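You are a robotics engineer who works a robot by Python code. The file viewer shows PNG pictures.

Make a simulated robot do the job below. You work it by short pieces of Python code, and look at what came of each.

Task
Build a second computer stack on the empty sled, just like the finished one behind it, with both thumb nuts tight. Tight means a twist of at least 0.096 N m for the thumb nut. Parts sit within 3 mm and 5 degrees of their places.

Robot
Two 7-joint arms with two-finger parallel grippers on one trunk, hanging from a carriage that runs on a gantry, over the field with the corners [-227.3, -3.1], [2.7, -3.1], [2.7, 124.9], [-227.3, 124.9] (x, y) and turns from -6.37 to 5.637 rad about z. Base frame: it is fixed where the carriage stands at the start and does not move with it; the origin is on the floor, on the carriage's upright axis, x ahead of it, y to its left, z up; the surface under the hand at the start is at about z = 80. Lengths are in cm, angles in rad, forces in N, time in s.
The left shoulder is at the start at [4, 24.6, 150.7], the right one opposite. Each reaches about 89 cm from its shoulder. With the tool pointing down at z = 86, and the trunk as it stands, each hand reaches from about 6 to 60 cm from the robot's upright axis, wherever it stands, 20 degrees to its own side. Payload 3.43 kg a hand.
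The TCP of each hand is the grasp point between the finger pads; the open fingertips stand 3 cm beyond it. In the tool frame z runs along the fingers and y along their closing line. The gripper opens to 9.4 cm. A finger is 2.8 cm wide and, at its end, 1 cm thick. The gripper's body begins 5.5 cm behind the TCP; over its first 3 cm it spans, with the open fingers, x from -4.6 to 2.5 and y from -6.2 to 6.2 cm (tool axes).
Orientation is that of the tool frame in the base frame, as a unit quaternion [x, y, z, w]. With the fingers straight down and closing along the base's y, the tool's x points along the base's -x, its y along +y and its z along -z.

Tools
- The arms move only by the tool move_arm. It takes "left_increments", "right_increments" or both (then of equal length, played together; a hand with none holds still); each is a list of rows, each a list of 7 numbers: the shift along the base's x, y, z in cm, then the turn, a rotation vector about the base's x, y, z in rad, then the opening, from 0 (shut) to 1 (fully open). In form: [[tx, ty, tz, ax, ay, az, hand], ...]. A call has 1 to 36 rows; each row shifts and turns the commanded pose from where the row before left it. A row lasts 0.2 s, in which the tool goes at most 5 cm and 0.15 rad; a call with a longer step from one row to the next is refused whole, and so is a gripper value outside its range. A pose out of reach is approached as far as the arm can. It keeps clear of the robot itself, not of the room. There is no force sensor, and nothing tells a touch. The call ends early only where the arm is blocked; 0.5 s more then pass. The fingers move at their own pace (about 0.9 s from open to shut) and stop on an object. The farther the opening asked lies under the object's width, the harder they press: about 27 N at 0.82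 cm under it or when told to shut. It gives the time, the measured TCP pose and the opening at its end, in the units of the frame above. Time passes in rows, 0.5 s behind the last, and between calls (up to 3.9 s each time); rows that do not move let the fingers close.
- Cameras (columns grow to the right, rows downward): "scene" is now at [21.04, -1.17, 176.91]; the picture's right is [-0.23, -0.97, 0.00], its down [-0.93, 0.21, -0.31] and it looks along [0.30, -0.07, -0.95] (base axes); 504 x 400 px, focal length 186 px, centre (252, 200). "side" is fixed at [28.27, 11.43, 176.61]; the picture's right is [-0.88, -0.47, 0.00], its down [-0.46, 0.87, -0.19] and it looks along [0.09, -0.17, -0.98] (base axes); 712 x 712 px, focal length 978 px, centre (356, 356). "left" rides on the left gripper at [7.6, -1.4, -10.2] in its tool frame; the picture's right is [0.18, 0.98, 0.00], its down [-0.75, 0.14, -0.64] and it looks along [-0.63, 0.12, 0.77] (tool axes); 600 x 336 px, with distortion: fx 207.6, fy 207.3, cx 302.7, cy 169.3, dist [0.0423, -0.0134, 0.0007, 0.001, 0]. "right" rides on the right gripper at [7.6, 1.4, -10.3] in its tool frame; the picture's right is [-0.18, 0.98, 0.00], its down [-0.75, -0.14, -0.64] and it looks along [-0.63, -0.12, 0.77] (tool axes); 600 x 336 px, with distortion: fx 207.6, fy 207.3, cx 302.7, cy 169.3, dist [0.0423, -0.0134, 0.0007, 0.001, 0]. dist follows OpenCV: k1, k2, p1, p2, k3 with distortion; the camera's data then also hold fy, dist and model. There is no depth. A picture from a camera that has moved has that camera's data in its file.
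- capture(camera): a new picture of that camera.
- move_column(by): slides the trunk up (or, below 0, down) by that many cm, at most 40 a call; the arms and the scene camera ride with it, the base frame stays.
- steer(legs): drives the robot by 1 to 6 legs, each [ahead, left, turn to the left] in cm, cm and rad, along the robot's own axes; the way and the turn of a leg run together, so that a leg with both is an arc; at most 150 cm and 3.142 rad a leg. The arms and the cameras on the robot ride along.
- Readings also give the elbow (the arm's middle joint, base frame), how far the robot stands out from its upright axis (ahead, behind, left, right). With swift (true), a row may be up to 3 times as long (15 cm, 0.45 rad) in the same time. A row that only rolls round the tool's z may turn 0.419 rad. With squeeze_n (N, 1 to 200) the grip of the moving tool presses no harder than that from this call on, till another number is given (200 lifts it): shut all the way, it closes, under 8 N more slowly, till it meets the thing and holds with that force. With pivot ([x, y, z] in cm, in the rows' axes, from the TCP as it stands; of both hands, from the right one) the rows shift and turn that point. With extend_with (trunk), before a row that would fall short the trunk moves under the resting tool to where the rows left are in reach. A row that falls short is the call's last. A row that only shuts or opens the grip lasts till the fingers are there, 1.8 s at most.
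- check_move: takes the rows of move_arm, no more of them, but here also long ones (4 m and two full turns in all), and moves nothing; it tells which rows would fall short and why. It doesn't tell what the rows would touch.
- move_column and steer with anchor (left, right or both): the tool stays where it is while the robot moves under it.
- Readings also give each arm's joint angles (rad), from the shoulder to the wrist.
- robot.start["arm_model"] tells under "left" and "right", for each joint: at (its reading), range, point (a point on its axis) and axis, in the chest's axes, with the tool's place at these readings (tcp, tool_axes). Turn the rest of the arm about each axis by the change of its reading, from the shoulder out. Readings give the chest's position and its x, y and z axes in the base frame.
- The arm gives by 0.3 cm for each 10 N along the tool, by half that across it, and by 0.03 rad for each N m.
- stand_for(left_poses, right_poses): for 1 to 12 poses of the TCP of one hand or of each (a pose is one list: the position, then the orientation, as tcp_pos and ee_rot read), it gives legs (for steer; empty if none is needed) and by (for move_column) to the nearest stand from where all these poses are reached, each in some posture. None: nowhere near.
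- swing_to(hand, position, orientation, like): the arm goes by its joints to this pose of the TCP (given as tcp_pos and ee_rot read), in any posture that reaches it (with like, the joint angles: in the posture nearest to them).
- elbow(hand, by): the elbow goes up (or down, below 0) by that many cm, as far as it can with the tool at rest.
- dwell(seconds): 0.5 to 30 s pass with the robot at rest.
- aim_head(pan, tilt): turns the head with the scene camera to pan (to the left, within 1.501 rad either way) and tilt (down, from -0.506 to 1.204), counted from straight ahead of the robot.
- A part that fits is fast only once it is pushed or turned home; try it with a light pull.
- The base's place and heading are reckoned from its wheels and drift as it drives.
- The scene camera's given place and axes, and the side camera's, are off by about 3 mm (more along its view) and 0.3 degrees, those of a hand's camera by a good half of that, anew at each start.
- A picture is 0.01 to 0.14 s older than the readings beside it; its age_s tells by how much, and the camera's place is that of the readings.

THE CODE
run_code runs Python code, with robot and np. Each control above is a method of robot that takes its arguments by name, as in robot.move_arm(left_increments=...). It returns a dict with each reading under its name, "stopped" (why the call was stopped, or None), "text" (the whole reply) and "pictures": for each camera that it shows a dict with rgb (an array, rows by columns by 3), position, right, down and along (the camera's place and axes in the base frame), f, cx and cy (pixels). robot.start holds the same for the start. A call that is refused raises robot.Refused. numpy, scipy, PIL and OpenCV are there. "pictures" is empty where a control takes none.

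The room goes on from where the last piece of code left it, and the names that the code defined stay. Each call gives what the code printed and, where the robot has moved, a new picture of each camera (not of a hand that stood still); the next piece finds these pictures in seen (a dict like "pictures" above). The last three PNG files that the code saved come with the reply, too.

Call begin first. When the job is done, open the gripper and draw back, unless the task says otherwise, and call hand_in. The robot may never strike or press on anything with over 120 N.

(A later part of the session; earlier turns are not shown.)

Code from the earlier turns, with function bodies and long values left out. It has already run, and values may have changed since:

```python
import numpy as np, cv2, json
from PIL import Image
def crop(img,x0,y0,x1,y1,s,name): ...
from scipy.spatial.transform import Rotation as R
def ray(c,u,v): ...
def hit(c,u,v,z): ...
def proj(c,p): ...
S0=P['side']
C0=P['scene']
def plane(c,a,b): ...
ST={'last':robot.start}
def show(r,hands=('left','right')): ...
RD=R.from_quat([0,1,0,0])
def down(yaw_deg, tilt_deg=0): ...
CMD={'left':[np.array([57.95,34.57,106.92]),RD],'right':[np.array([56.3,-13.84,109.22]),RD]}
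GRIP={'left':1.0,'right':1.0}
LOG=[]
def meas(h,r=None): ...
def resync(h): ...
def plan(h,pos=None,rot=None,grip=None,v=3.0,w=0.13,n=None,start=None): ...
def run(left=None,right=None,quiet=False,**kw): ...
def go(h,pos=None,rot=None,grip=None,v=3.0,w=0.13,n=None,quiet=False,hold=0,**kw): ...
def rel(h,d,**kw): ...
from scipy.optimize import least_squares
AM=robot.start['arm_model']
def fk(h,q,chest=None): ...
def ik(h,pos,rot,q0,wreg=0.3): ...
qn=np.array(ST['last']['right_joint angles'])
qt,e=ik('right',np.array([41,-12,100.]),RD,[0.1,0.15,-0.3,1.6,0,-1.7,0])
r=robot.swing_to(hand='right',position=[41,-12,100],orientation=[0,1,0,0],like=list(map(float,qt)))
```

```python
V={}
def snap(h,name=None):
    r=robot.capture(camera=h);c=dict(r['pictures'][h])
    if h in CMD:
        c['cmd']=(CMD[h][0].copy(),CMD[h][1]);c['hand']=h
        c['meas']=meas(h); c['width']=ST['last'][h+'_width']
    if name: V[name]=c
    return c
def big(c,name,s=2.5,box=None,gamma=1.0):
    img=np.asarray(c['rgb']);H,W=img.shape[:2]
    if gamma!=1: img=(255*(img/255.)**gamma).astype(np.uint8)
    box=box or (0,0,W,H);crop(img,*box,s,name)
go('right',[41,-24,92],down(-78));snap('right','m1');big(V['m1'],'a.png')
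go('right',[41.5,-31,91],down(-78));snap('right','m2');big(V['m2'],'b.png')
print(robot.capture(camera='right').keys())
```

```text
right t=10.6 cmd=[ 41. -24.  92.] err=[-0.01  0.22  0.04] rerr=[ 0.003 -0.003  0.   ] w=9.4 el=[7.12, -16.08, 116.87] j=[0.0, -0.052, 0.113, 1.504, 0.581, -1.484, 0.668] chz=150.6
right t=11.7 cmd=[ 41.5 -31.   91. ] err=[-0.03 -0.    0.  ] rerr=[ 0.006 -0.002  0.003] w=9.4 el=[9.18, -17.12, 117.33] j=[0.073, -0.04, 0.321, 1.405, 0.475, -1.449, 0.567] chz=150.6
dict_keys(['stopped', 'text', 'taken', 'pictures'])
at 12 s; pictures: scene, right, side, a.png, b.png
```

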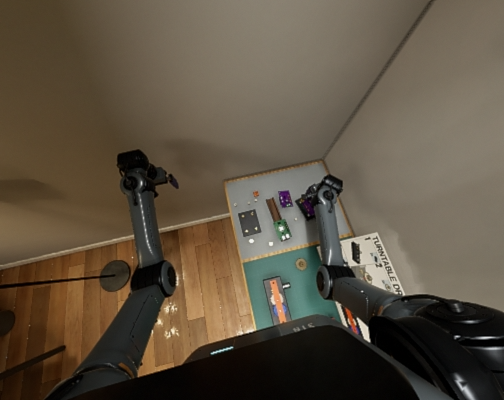

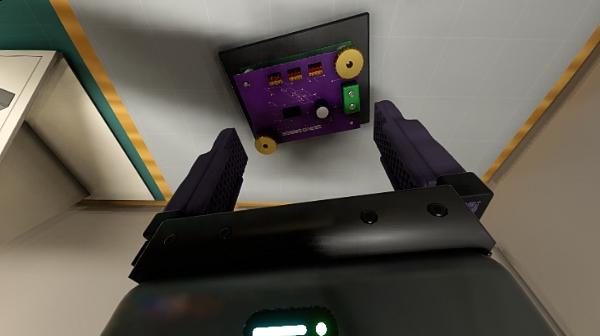

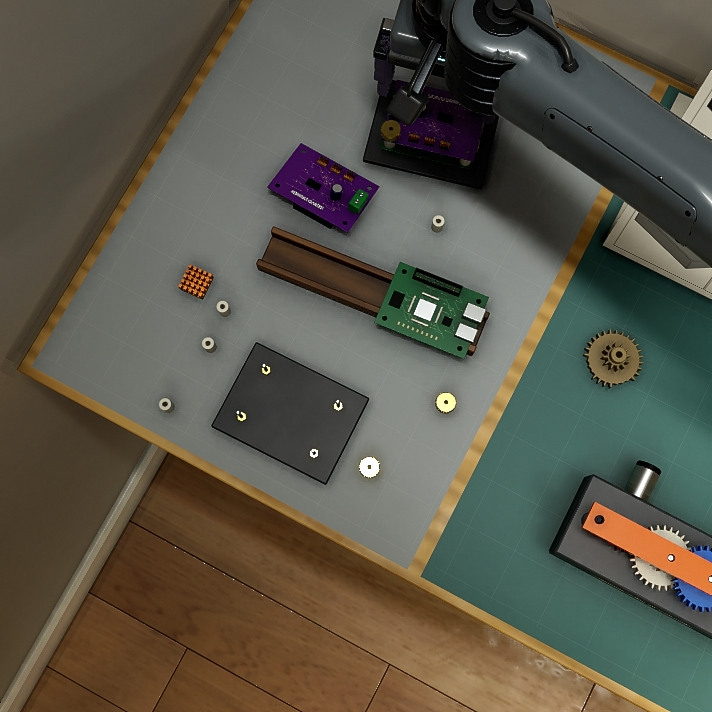

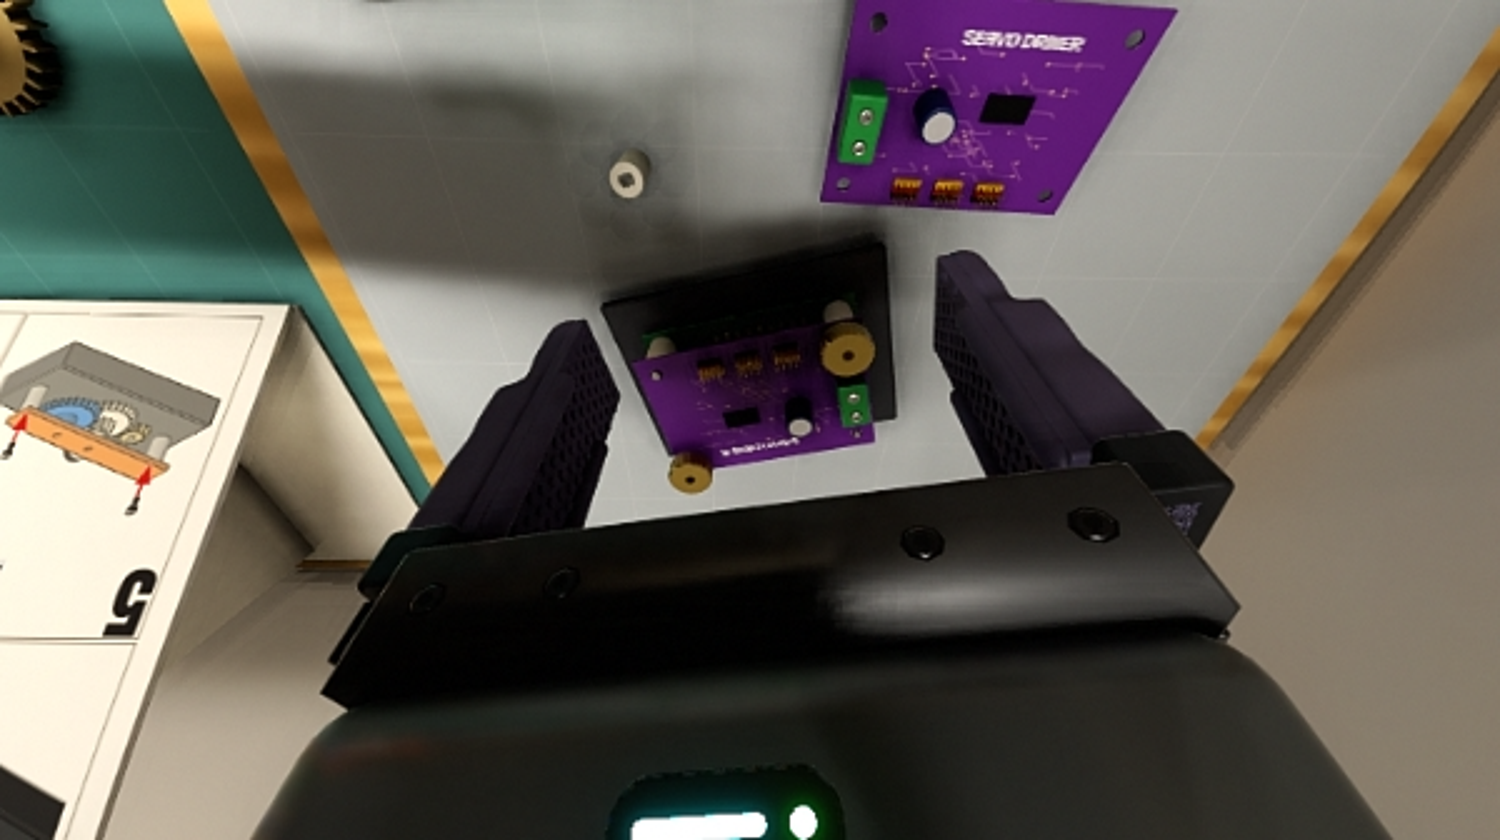

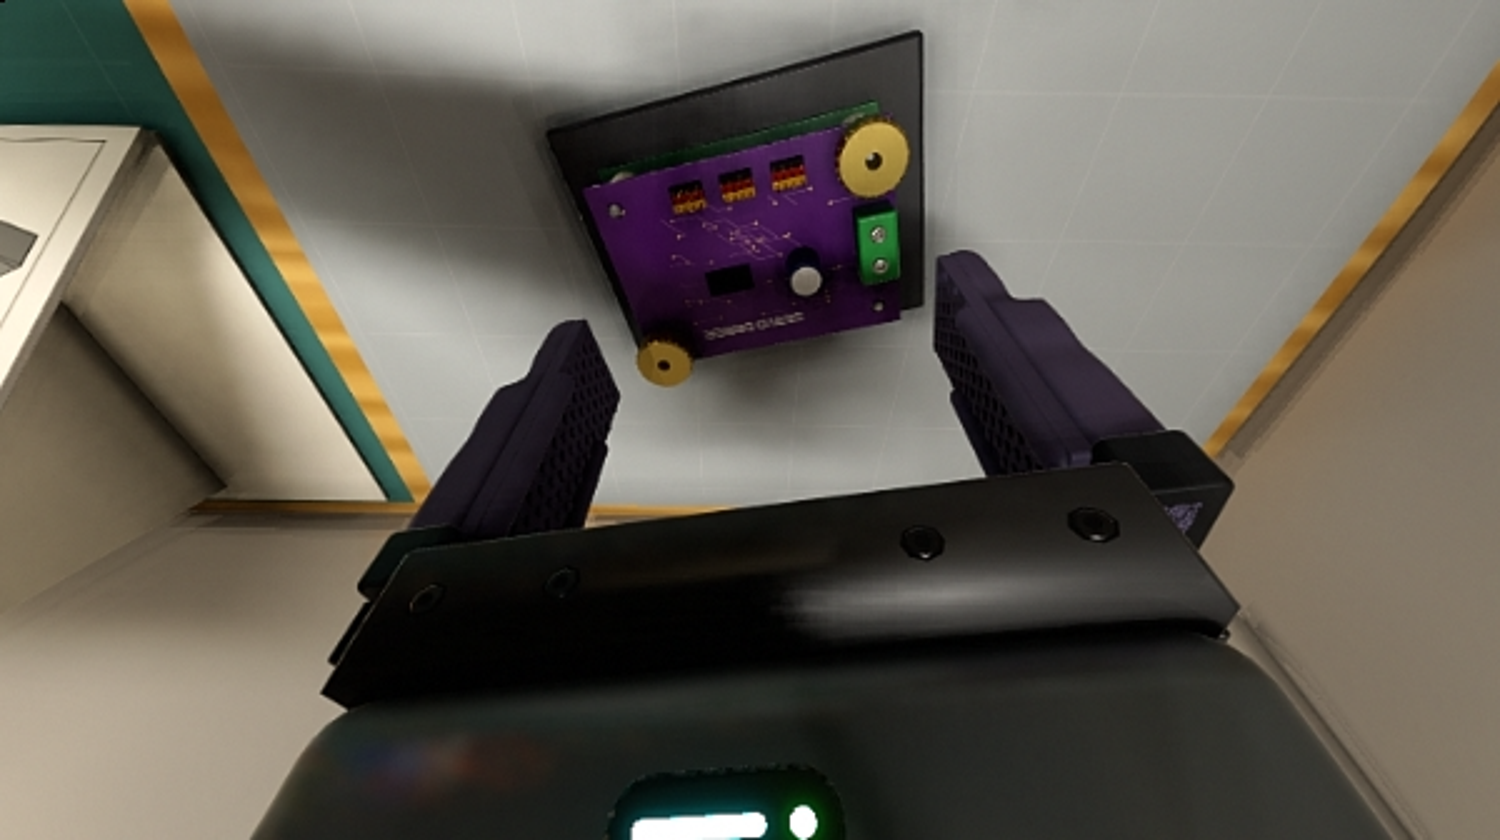

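```python
def chk(h,pos,rot,start=None):
    rows=plan(h,pos,rot,start=start)
    r=robot.check_move(**{h+'_increments':rows[:36]});print(r['text'])
# easel geometry
def tri(obs):
    A=np.zeros((3,3));b=np.zeros(3);rs=[]
    for c,u,v in obs:
        o,d=ray(c,u,v);M=np.eye(3)-np.outer(d,d);A+=M;b+=M@o;rs.append((o,M))
    p=np.linalg.solve(A,b);return p,[round(float(np.linalg.norm(M@(p-o))),3) for o,M in rs]
print('easel foot',hit(V['m1'],292/2.5,305/2.5,80),hit(C0,190+570/5,140+552/5,80))
o,n=plane(V['m1'],(292/2.5,305/2.5),(100/2.5,780/2.5));o2,d2=ray(C0,190+850/5,140+483/5);print('easel top',o2+d2*((o-o2)@n)/(d2@n))
go('right',[41,-22,94],down(-78))
chk('right',[40.3,-22,89],down(-78,50))
```

```text
easel foot [ 19.92871667 -28.00230776  80.        ] [ 20.04627053 -27.79880663  80.        ]
easel top [ 20.34925279 -42.13779366 107.05047076]
right t=12.9 cmd=[ 41. -22.  94.] err=[-0.03  0.03 -0.11] rerr=[ 0.    -0.003  0.003] w=9.4 el=[6.14, -17.45, 116.88] j=[-0.019, -0.016, 0.01, 1.574, 0.634, -1.55, 0.716] chz=150.6
every row is in reach
at 13 s; pictures: scene, right, side
```

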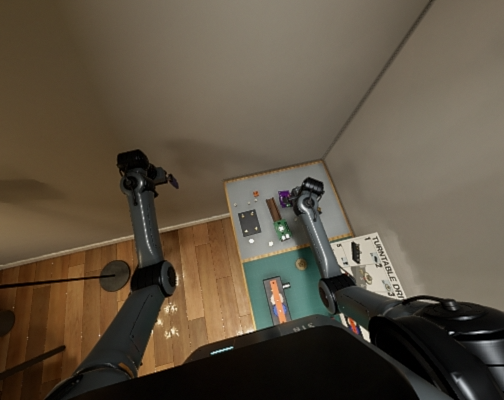

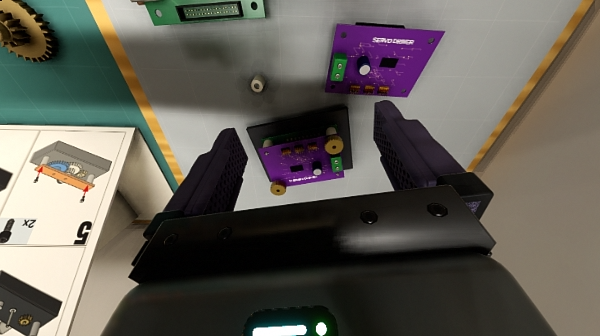

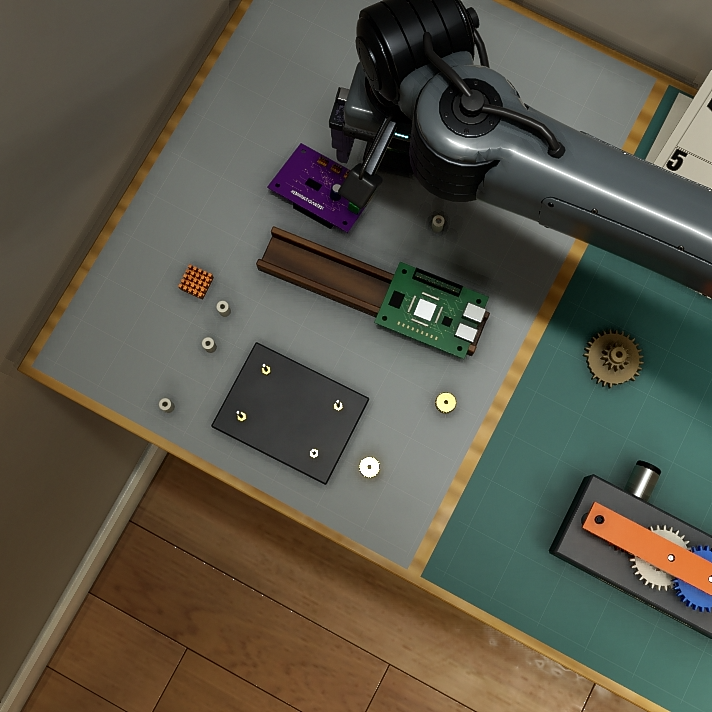

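```python
snap('right','m3')
go('right',[40.3,-22,92],down(-78,50))
go('right',[40.3,-22,89],down(-78,50));snap('right','m4');big(V['m4'],'a.png',5,(170,60,430,220),0.6)
```

```text
right t=14.8 cmd=[ 40.3 -22.   92. ] err=[ 0.03 -0.07  0.01] rerr=[-0.002 -0.003 -0.002] w=9.4 el=[19.68, -27.61, 122.3] j=[0.506, 0.394, -1.595, 1.176, 1.197, -1.768, 1.457] chz=150.61
right t=15.5 cmd=[ 40.3 -22.   89. ] err=[ 0.12 -0.03  0.  ] rerr=[ 0.002 -0.001 -0.001] w=9.4 el=[17.45, -25.24, 120.34] j=[0.401, 0.312, -1.419, 1.035, 1.126, -1.6, 1.449] chz=150.61
at 15 s; pictures: scene, right, side, a.png
```

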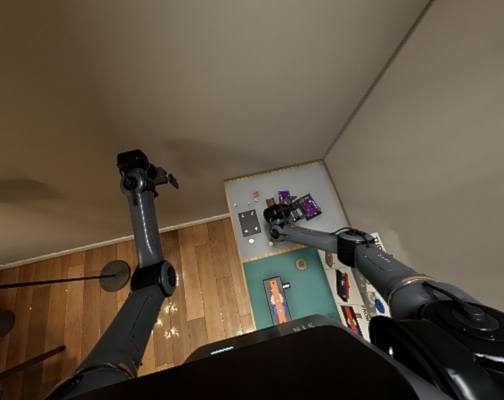

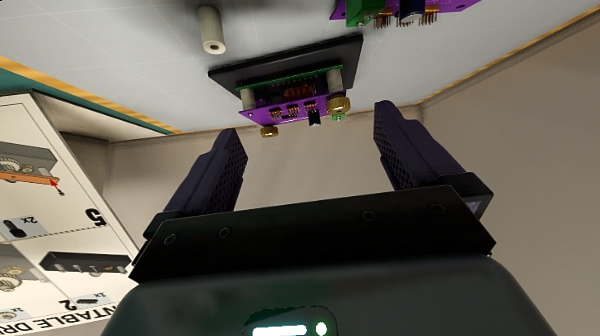

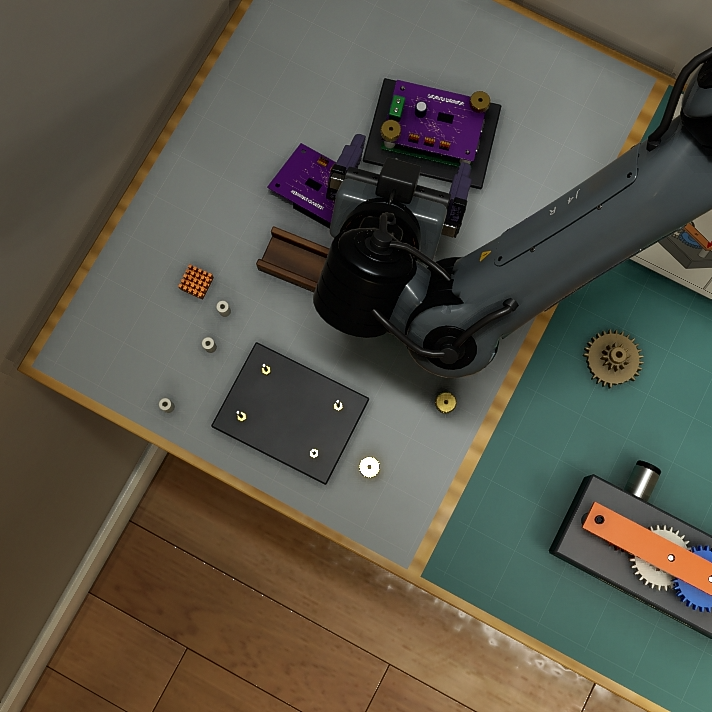

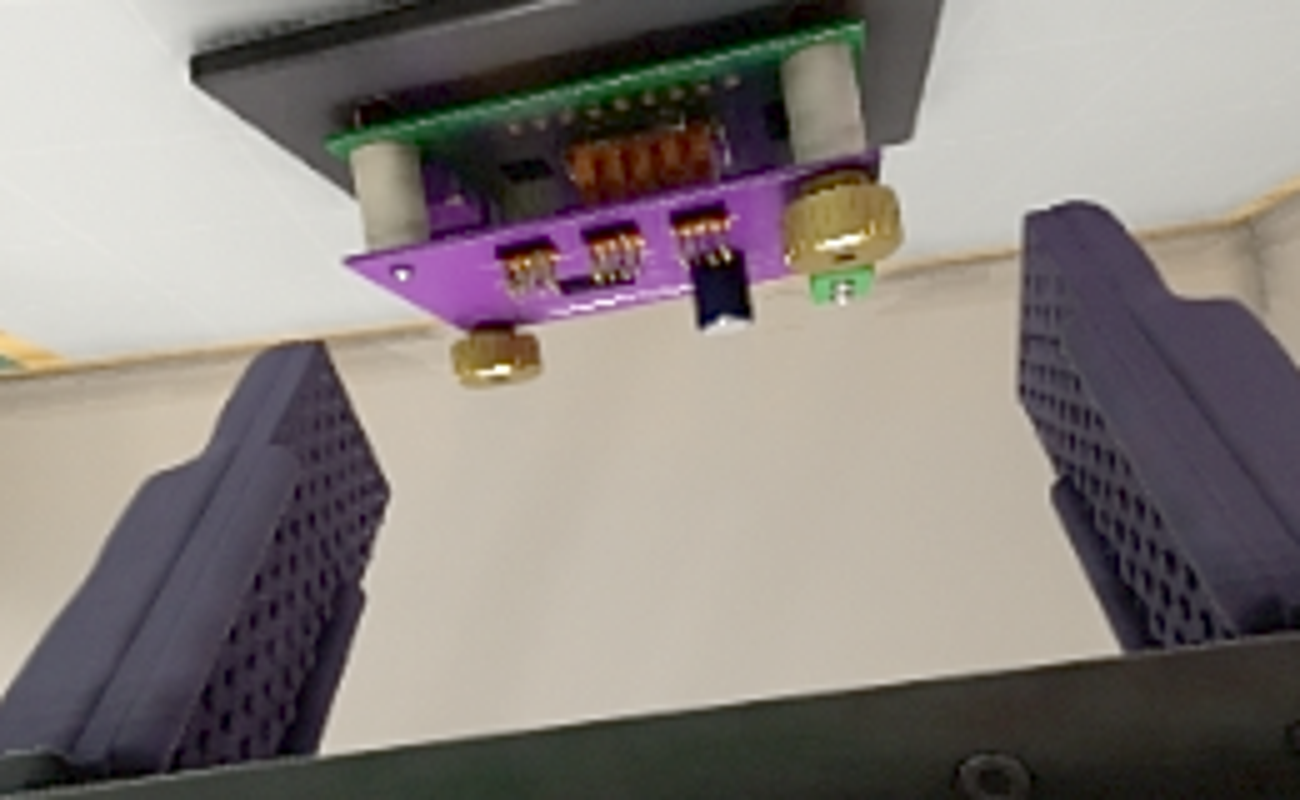

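```python
go('right',[40.8,-25,89.5],down(-78,52));snap('right','m5')
def flip(c,name,s,box,gamma=1.0):
    img=np.asarray(c['rgb'])
    if gamma!=1: img=(255*(img/255.)**gamma).astype(np.uint8)
    x0,y0,x1,y1=box
    im=Image.fromarray(img).crop(box).resize((int((x1-x0)*s),int((y1-y0)*s)),Image.BICUBIC).rotate(180);im.save(name)
flip(V['m5'],'a.png',7,(190,10,390,150),0.6)
go('right',[40.3,-20,94],down(-78,50))
go('right',[40.3,-12,94],down(-78,0))
go('right',[40.3,2.6,91],down(-88.5,0));snap('right','s1');big(V['s1'],'b.png',4,(140,0,460,220))
go('right',[40.3,2.6,90],down(0,0));snap('right','s2');big(V['s2'],'c.png',4,(140,0,460,220))
```

```text
right t=16.4 cmd=[ 40.8 -25.   89.5] err=[0.02 0.11 0.02] rerr=[ 0.003 -0.001 -0.002] w=9.4 el=[17.43, -26.78, 120.83] j=[0.405, 0.36, -1.415, 1.047, 1.133, -1.587, 1.431] chz=150.6
right t=17.5 cmd=[ 40.3 -20.   94. ] err=[-0.07 -0.16 -0.11] rerr=[-0.004 -0.004  0.007] w=9.4 el=[22.26, -28.15, 123.73] j=[0.604, 0.401, -1.733, 1.257, 1.189, -1.897, 1.529] chz=150.55
right t=19.3 cmd=[ 40.3 -12.   94. ] err=[ 0.02  0.   -0.05] rerr=[-0.001 -0.002  0.006] w=9.4 el=[6.67, -15.68, 116.85] j=[-0.003, -0.024, -0.297, 1.55, 0.913, -1.539, 0.74] chz=150.55
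right t=21.5 cmd=[40.3  2.6 91. ] err=[ 0.05 -0.08  0.04] rerr=[-0.001 -0.001 -0.001] w=9.4 el=[9.08, -11.98, 117.31] j=[0.068, -0.115, -0.532, 1.339, 0.518, -1.44, 1.569] chz=150.55
right t=24.2 cmd=[40.3  2.6 90. ] err=[-0.01  0.07 -0.09] rerr=[-0.002 -0.004  0.008] w=9.4 el=[10.25, -15.62, 117.27] j=[0.103, -0.017, -0.506, 1.33, -0.215, -1.422, 0.709] chz=150.55
at 24 s; pictures: scene, right, side, a.png, b.png, c.png
```

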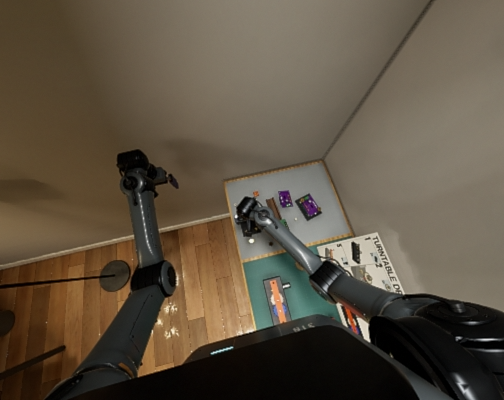

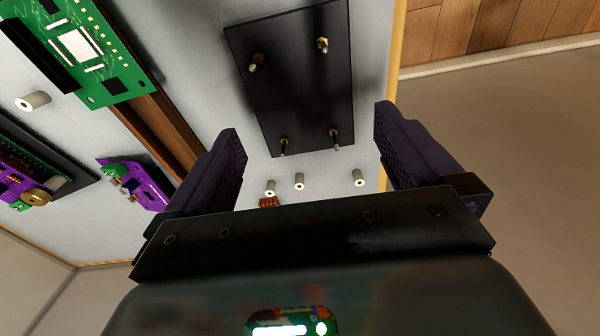

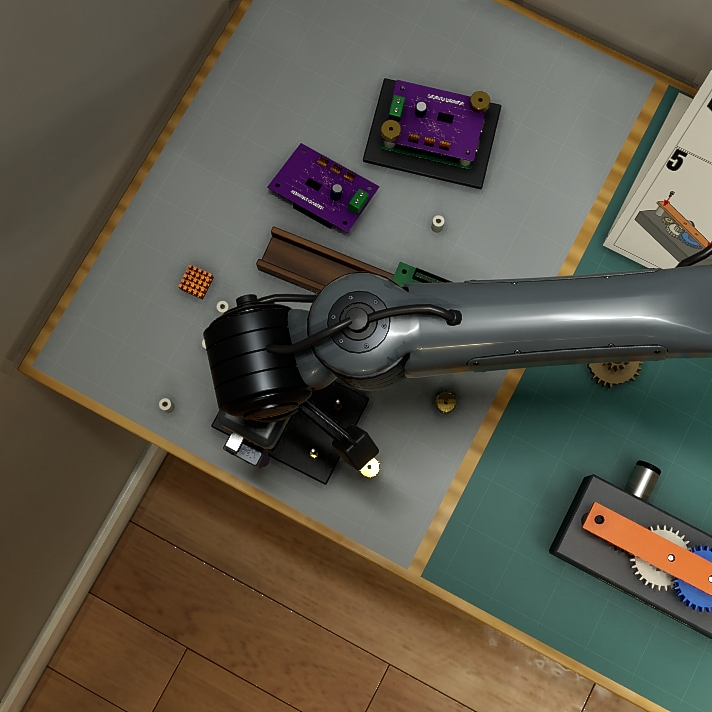

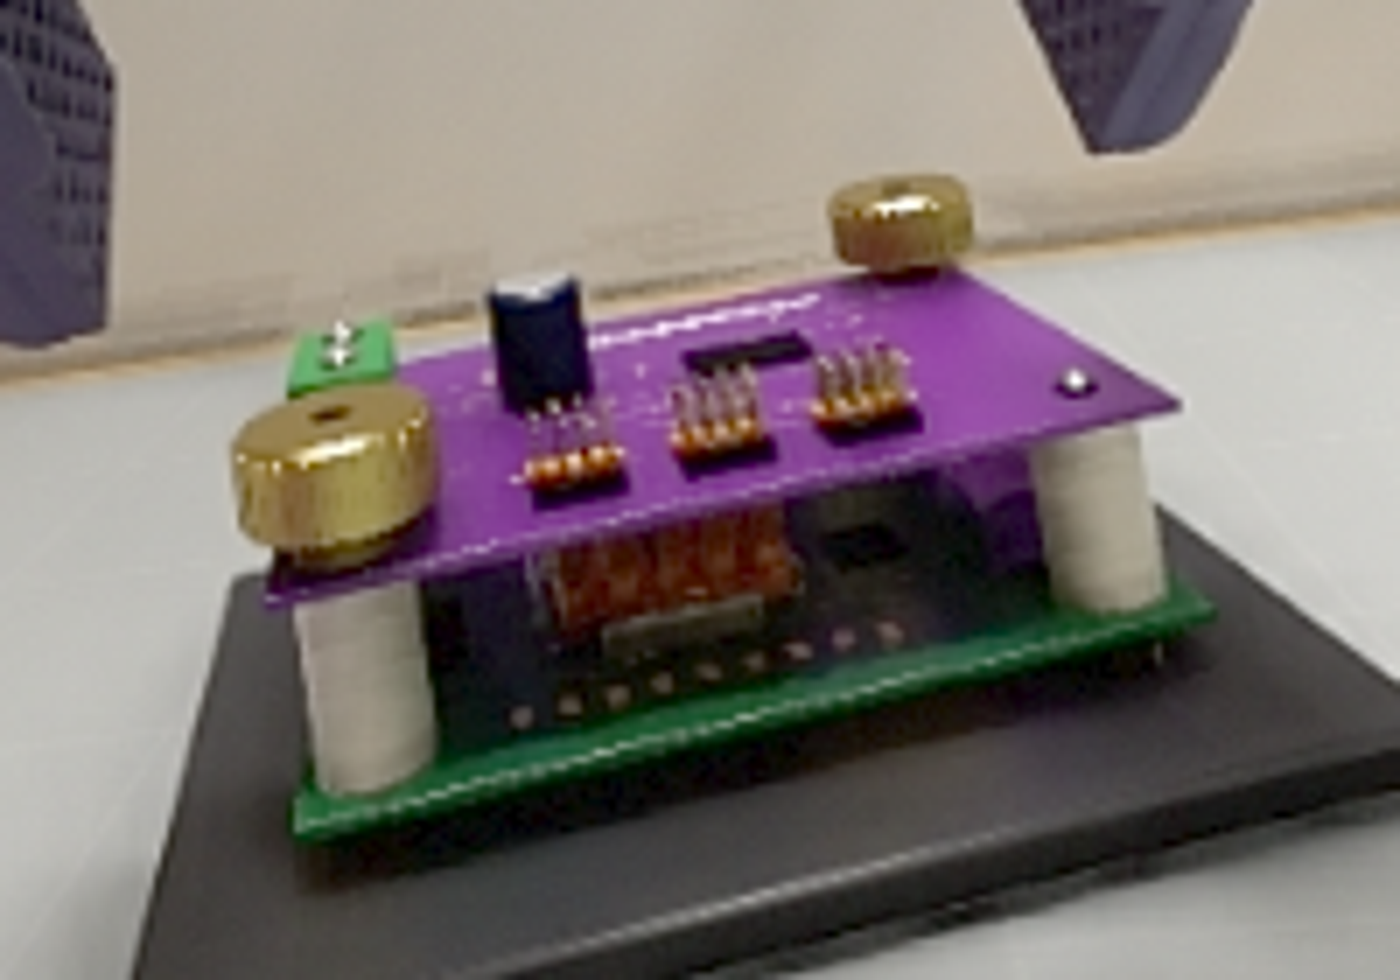

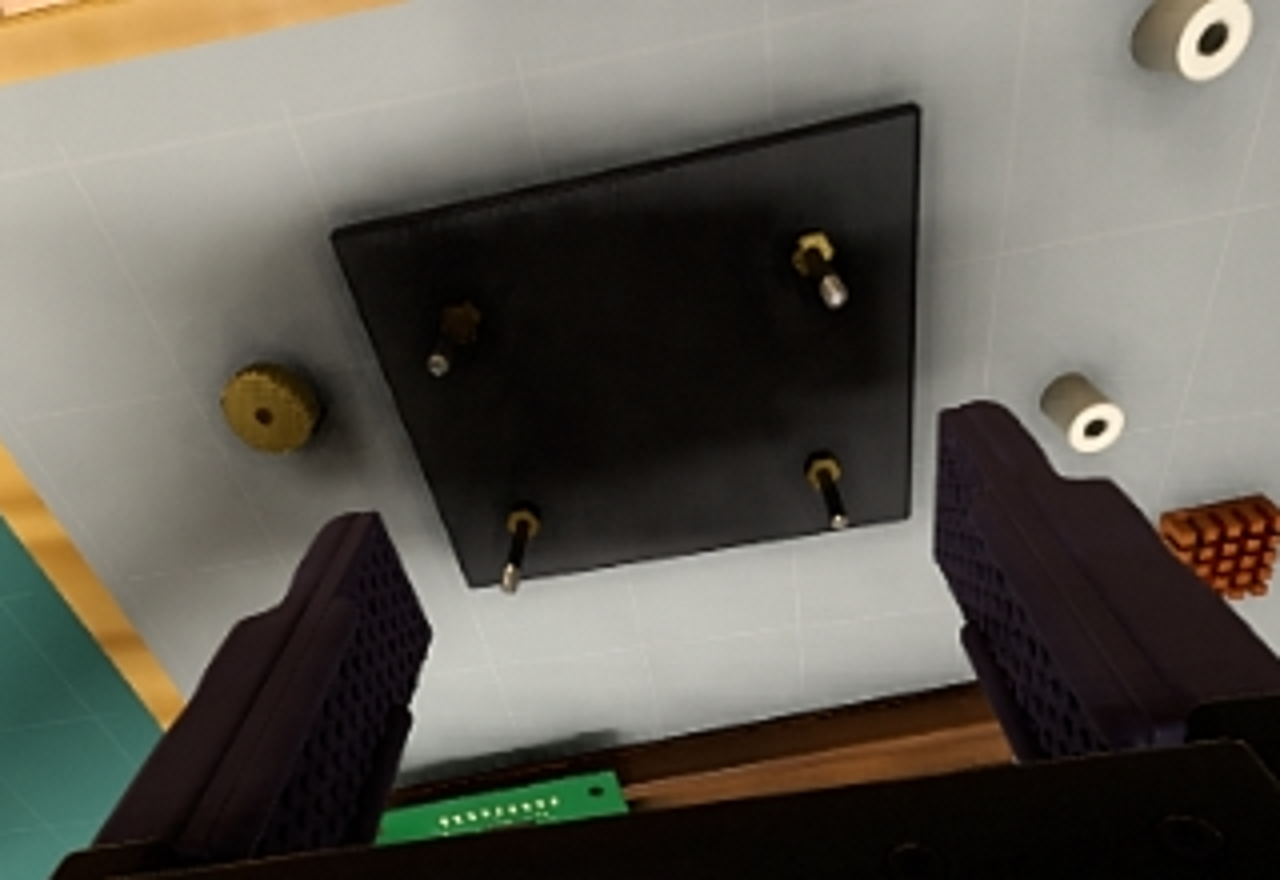

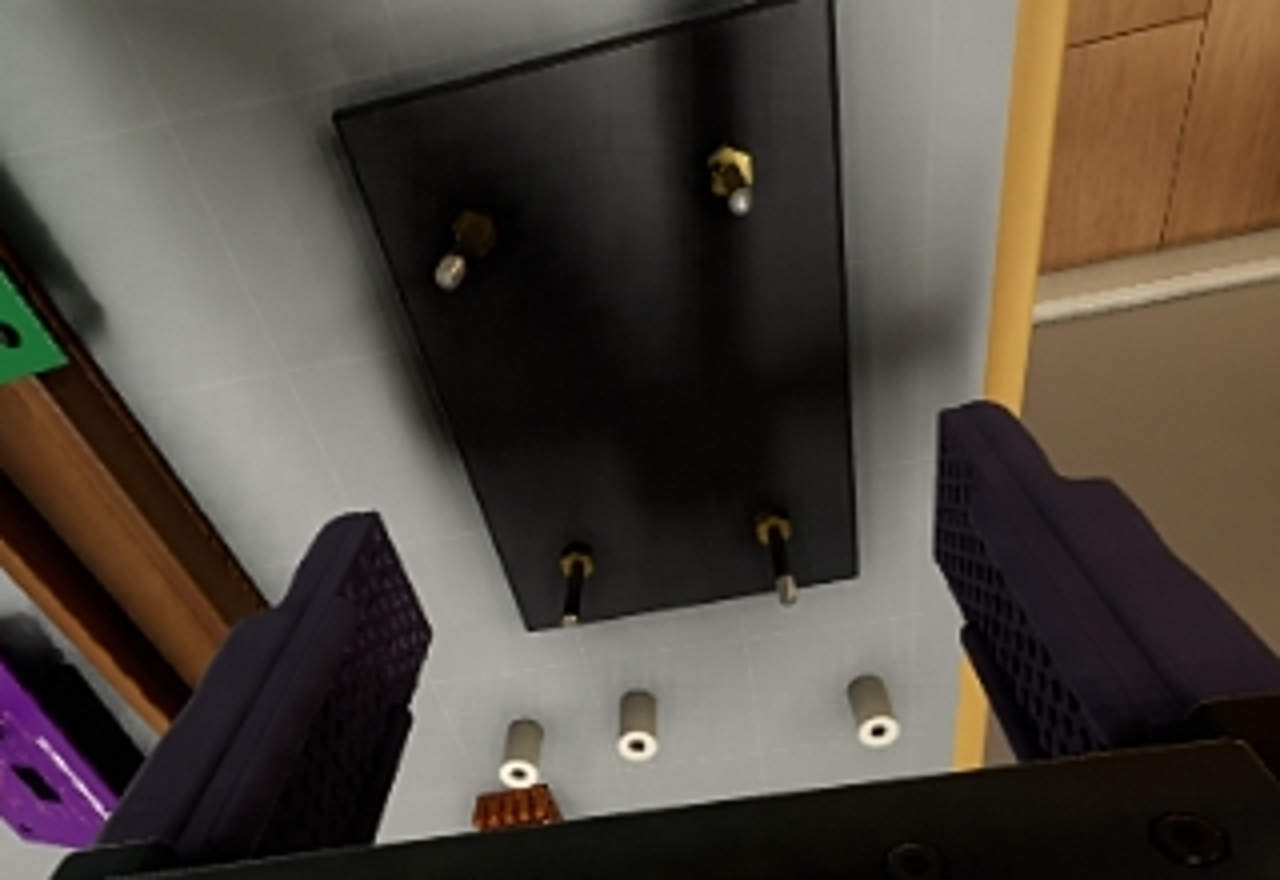

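```python
def campose(c): return np.array(c['position'],float),np.array([c['right'],c['down'],c['along']],float).T
go('right',[41,2.6,91],down(88),quiet=True);snap('right','s3')
go('right',[47,2,91],down(45),quiet=True);snap('right','s4')
go('right',[52,1,90],down(0),quiet=True);snap('right','s5')
go('right',[50,-3,91],down(-60),quiet=True);snap('right','s6')
go('right',[48.5,-20,90],down(-90),quiet=True);snap('right','p1')
go('right',[48.5,-19.5,90],down(0),quiet=True);snap('right','p2')
go('right',[34,-13,90],down(0),quiet=True);snap('right','g1')
go('right',[33,-13,90],down(-85),quiet=True);snap('right','g2')
go('right',[33,-9,93],down(80),quiet=True);snap('right','g3')
go('right',[32,0,91],down(0),quiet=True);snap('right','n1')
for k,c in V.items():
    p,M=campose(c);tp,tq=c['meas'];cp,cq=c['cmd']
    print(k,tq.inv().apply(p-tp).round(2),R.from_matrix(tq.inv().as_matrix()@M).as_rotvec().round(4),'|',cq.inv().apply(p-cp).round(2),R.from_matrix(cq.inv().as_matrix()@M).as_rotvec().round(4))
def sheet(cs,name,box=(100,0,500,220),s=2,cols=2,gamma=0.8):
    ims=[]
    for c in cs:
        img=(255*(np.asarray(c['rgb'])/255.)**gamma).astype(np.uint8)[box[1]:box[3],box[0]:box[2]]
        ims.append(cv2.resize(img,None,fx=s,fy=s,interpolation=cv2.INTER_CUBIC))
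    while len(ims)%cols: ims.append(ims[0]*0)
    Image.fromarray(np.vstack([np.hstack(ims[i:i+cols]) for i in range(0,len(ims),cols)])).save(name)
sheet([V[k] for k in ['s3','s4','s5','s6','p1','p2']],'a.png')
sheet([V[k] for k in ['g1','g2','g3','n1']],'b.png')
```

```text
m1 [  7.53   1.52 -10.2 ] [-0.505  -0.6075  1.6766] | [  7.72   1.52 -10.26] [-0.5051 -0.603   1.6779]
m2 [  7.67   1.33 -10.29] [-0.5067 -0.6113  1.6755] | [  7.63   1.24 -10.34] [-0.5052 -0.6036  1.6747]
m3 [  7.59   1.53 -10.33] [-0.5034 -0.6079  1.677 ] | [  7.64   1.45 -10.22] [-0.5064 -0.6047  1.6751]
m4 [  7.69   1.47 -10.31] [-0.5056 -0.6089  1.6774] | [  7.64   1.59 -10.28] [-0.5038 -0.6079  1.6793]
m5 [  7.47   1.41 -10.27] [-0.5075 -0.608   1.6754] | [  7.49   1.48 -10.38] [-0.5043 -0.6078  1.6781]
s1 [  7.81   1.46 -10.39] [-0.5046 -0.6114  1.6748] | [  7.74   1.5  -10.42] [-0.5067 -0.6116  1.6757]
s2 [  7.55   1.42 -10.38] [-0.5044 -0.6085  1.6762] | [  7.61   1.45 -10.26] [-0.5082 -0.6103  1.6672]
s3 [  7.61   1.34 -10.16] [-0.5033 -0.6091  1.679 ] | [  7.57   1.21 -10.14] [-0.5016 -0.6111  1.677 ]
s4 [  7.56   1.33 -10.09] [-0.506  -0.6114  1.6809] | [  7.55   1.3  -10.15] [-0.5056 -0.607   1.6839]
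s5 [  7.54   1.43 -10.32] [-0.5063 -0.6091  1.6754] | [  7.58   1.47 -10.32] [-0.5085 -0.6103  1.6796]
s6 [  7.68   1.5  -10.25] [-0.5049 -0.6101  1.6774] | [  7.76   1.6  -10.26] [-0.5046 -0.6074  1.6833]
p1 [  7.73   1.42 -10.29] [-0.5074 -0.6099  1.6752] | [  7.76   1.52 -10.28] [-0.5053 -0.6073  1.6744]
p2 [  7.62   1.34 -10.13] [-0.5056 -0.6144  1.6748] | [  7.43   1.55 -10.2 ] [-0.5004 -0.6101  1.6757]
g1 [  7.49   1.52 -10.37] [-0.5058 -0.609   1.6752] | [  7.45   1.65 -10.28] [-0.5017 -0.6106  1.6786]
g2 [  7.63   1.48 -10.18] [-0.5061 -0.6096  1.6758] | [  7.75   1.57 -10.2 ] [-0.5052 -0.6109  1.6794]
g3 [  7.65   1.28 -10.14] [-0.5073 -0.6071  1.6783] | [  7.6    1.19 -10.06] [-0.5051 -0.6073  1.6776]
n1 [  7.65   1.38 -10.43] [-0.5051 -0.6103  1.678 ] | [  7.37   1.39 -10.21] [-0.5015 -0.6112  1.6794]
at 49 s; pictures: scene, right, side, a.png, b.png
```

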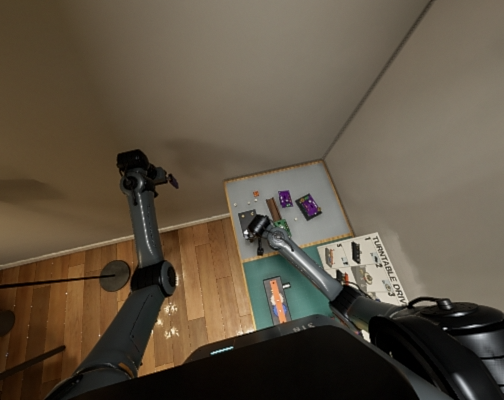

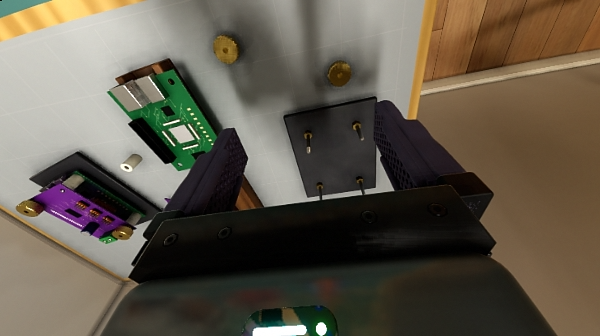

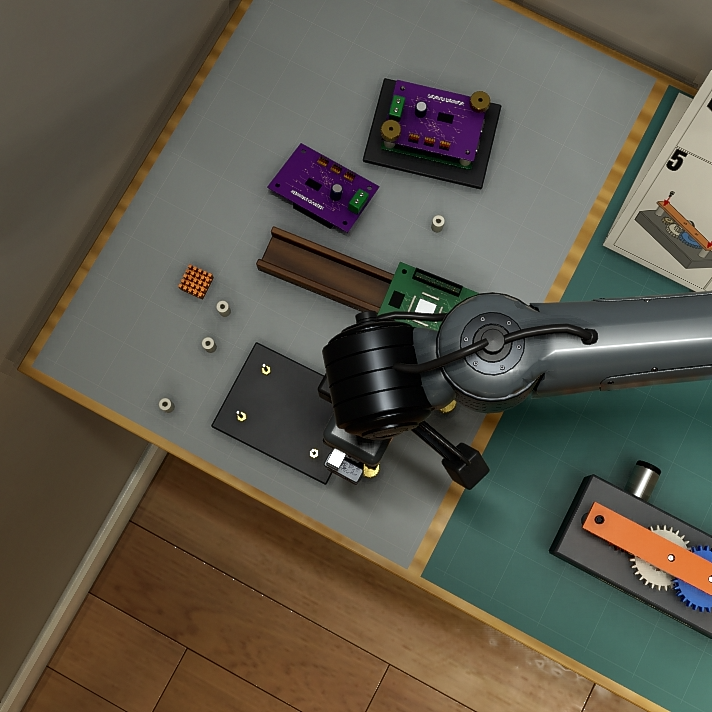

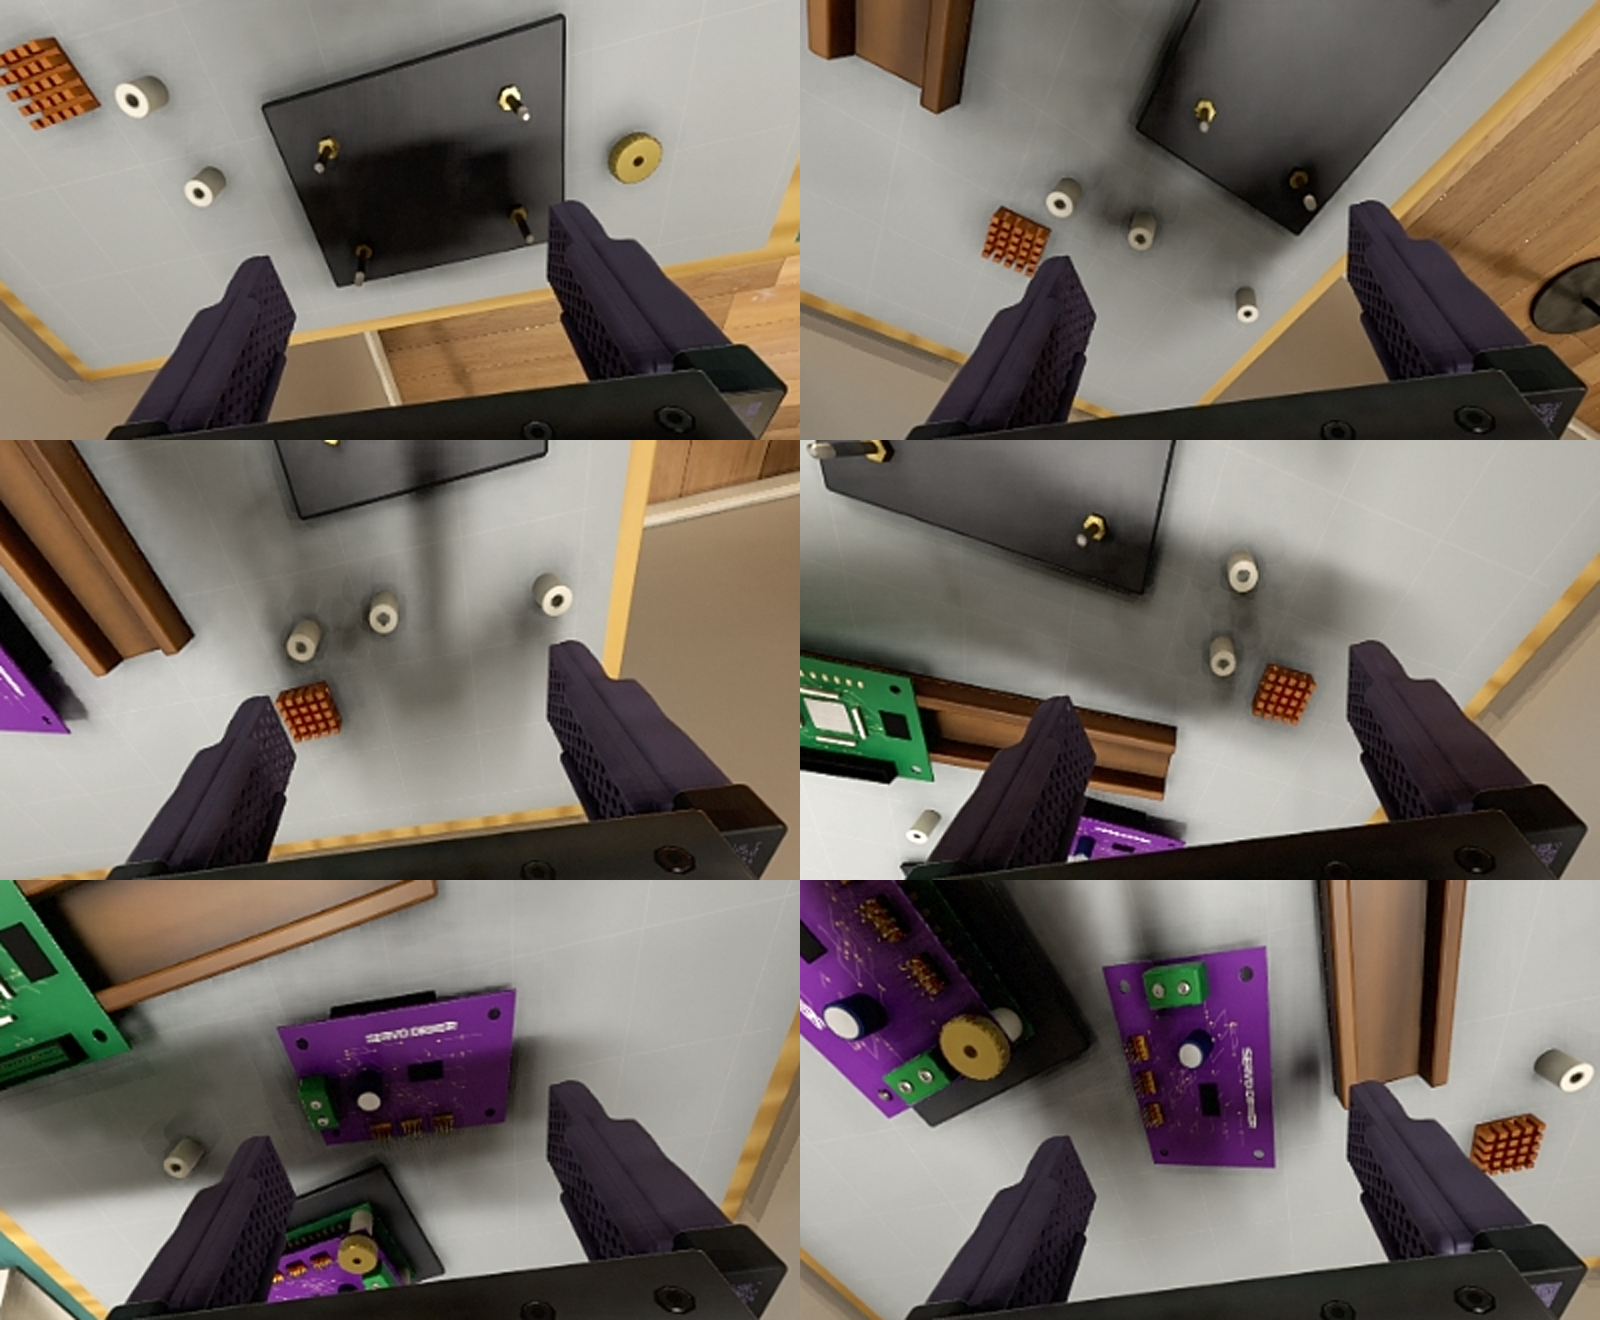

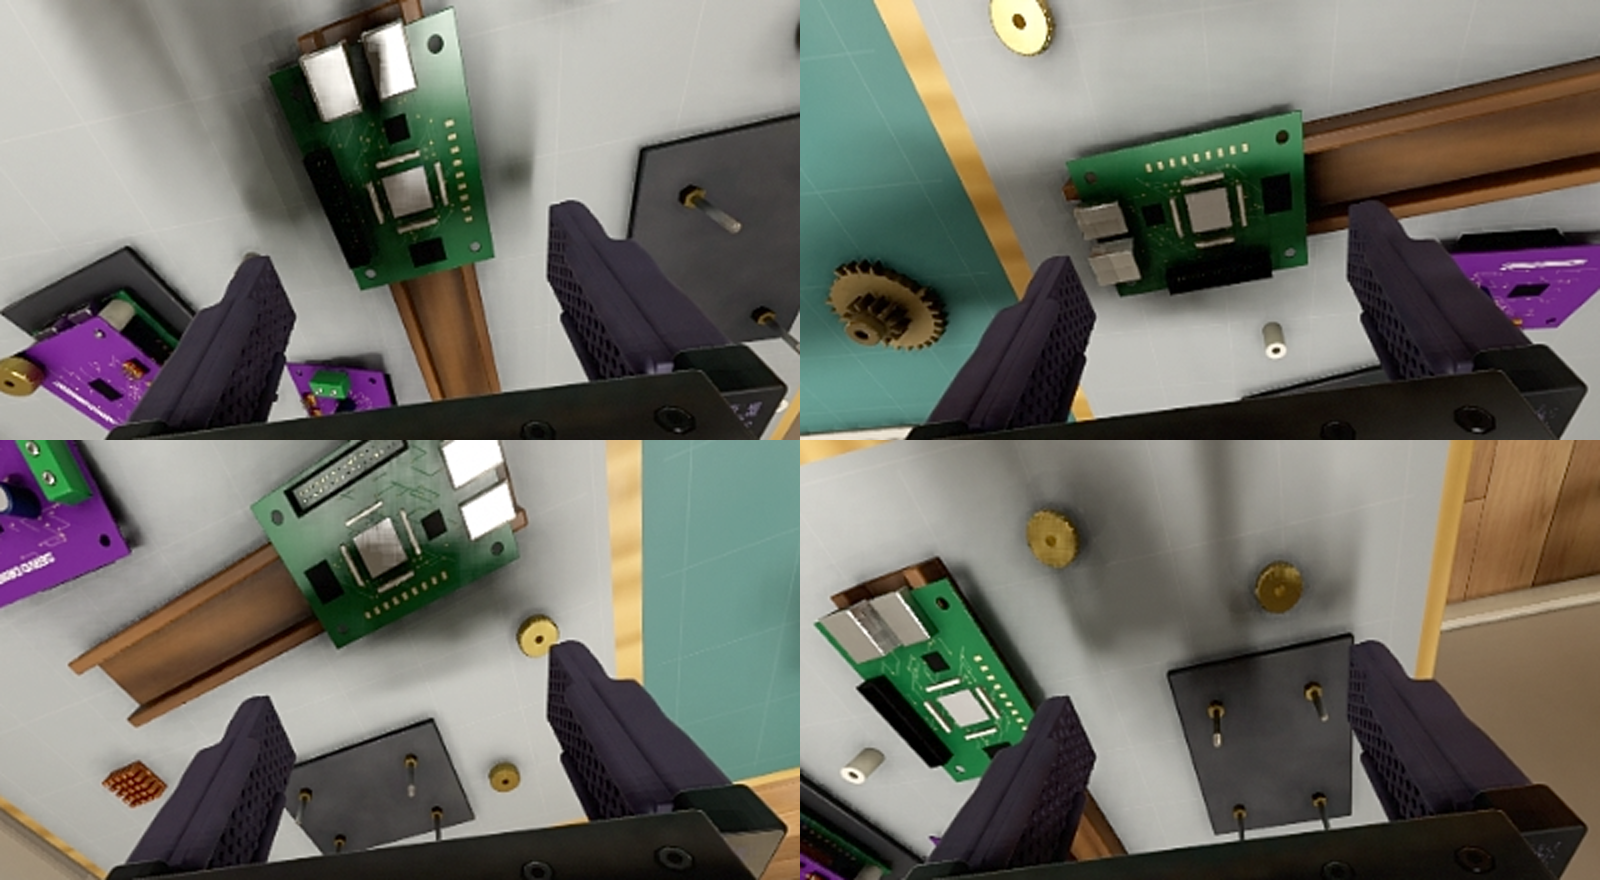

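```python
def A_(k,x,y):
    x%=800;y%=440;return (V[k],100+(x+.5)/2-.5,(y+.5)/2-.5)
def S_(u,v): return (S0,u,v)
F0={
'sp1':[A_('s3',133,100),A_('s4',1060,204),A_('s5',301,647),A_('s6',1222,662)],
'sp2':[A_('s3',199,192),A_('s4',1140,238),A_('s5',383,618),A_('s6',1243,576)],
'sp3':[A_('s4',1247,313),A_('s5',557,600)],
'sp4':[A_('p1',176,1164),A_('g2',1275,351),A_('n1',854,773)],
'nut1':[A_('g2',1019,20),A_('g3',539,639),A_('n1',1051,540)],
'nut2':[A_('s3',639,160),A_('g3',504,777),A_('n1',1280,588)],
'g1':[A_('g1',370,273),A_('g2',1291,253),A_('g3',277,517),A_('p1',99,1036)],
'g3':[A_('g1',435,44),A_('g2',1090,178),A_('g3',497,549),A_('n1',942,603)],
'g4':[A_('g1',475,247),A_('g2',1282,137),A_('g3',343,629),A_('s6',895,689)],
'p1':[A_('p1',490,1112),A_('p2',1164,1153)],
'p2':[A_('p1',335,1134),A_('p2',1125,987)],
'p3':[A_('p1',302,1044),A_('p2',1245,974),A_('g3',105,541)],
'p4':[A_('p1',495,1014),A_('p2',1259,1154)],
'cap':[A_('p1',369,1101),A_('p2',1190,1055)],
't1':[A_('s3',319,167),A_('s4',1205,127),A_('s6',1081,541)],
't2':[A_('s3',526,116),A_('g1',737,229),A_('n1',1217,745),A_('g3',411,795)],
't3':[A_('s3',530,239),A_('n1',1323,718)],
't4':[A_('s3',359,282),A_('s4',1311,205)],
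'sl1':[A_('s3',262,106),A_('s4',1136,128),A_('s5',301,519),A_('s6',1144,594)],
'sl2':[A_('s3',565,16),A_('g1',640,149),A_('n1',1168,673),A_('g3',433,719)],
'sl4':[A_('s3',338,287),A_('s4',1298,236),A_('s5',547,456)],
}
X0={}
for k,o in F0.items():
    X0[k],e=tri(o);print(k,X0[k].round(2),e,proj(S0,X0[k]).round(1))
```

```text
sp1 [51.31 -3.78 81.25] [0.17, 0.014, 0.071, 0.14] [[224.7 304. ]]
sp2 [50.78  0.28 81.14] [0.175, 0.029, 0.085, 0.098] [[209.4 341.5]]
sp3 [51.47  7.93 81.08] [0.046, 0.046] [[165.  405.4]]
sp4 [ 36.2  -21.7   81.93] [0.15, 0.086, 0.187] [[440.4 219.1]]
nut1 [26.96 -5.65 81.03] [0.219, 0.12, 0.142] [[449.  400.9]]
nut2 [30.6   3.47 80.84] [0.135, 0.123, 0.194] [[373.2 465.3]]
g1 [ 36.8  -15.28  82.15] [0.092, 0.192, 0.248, 0.111] [[406.1 269.6]]
g3 [ 28.25 -10.87  82.21] [0.186, 0.151, 0.169, 0.152] [[462.5 346.7]]
g4 [ 36.29 -10.03  82.14] [0.145, 0.166, 0.25, 0.116] [[386.3 316.9]]
p1 [ 52.59 -22.62  79.77] [0.021, 0.021] [[304.1 148.8]]
p2 [ 44.24 -22.2   80.06] [0.055, 0.055] [[372.3 186.4]]
p3 [ 44.5  -17.18  81.51] [0.073, 0.105, 0.138] [[347.3 221.3]]
p4 [ 52.8  -17.45  81.2 ] [0.084, 0.084] [[277.6 183.9]]
cap [ 46.85 -19.84  82.11] [0.055, 0.055] [[339.2 187. ]]
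t1 [44.21 -0.14 83.26] [0.167, 0.086, 0.083] [[267.2 364.4]]
t2 [36.15 -0.38 84.64] [0.222, 0.322, 0.077, 0.186] [[341.2 398.6]]
t3 [36.07  4.79 83.83] [0.119, 0.119] [[316.4 447.8]]
t4 [44.09  5.17 83.88] [0.114, 0.114] [[240.6 411.9]]
sl1 [46.67 -2.31 79.82] [0.174, 0.058, 0.132, 0.095] [[259.3 340.8]]
sl2 [33.84 -2.56 80.61] [0.134, 0.217, 0.097, 0.169] [[372.7 396.4]]
sl4 [46.47  7.58 79.91] [0.159, 0.063, 0.096] [[212.5 427.5]]
at 49 s; pictures: none, as the robot has not moved
```

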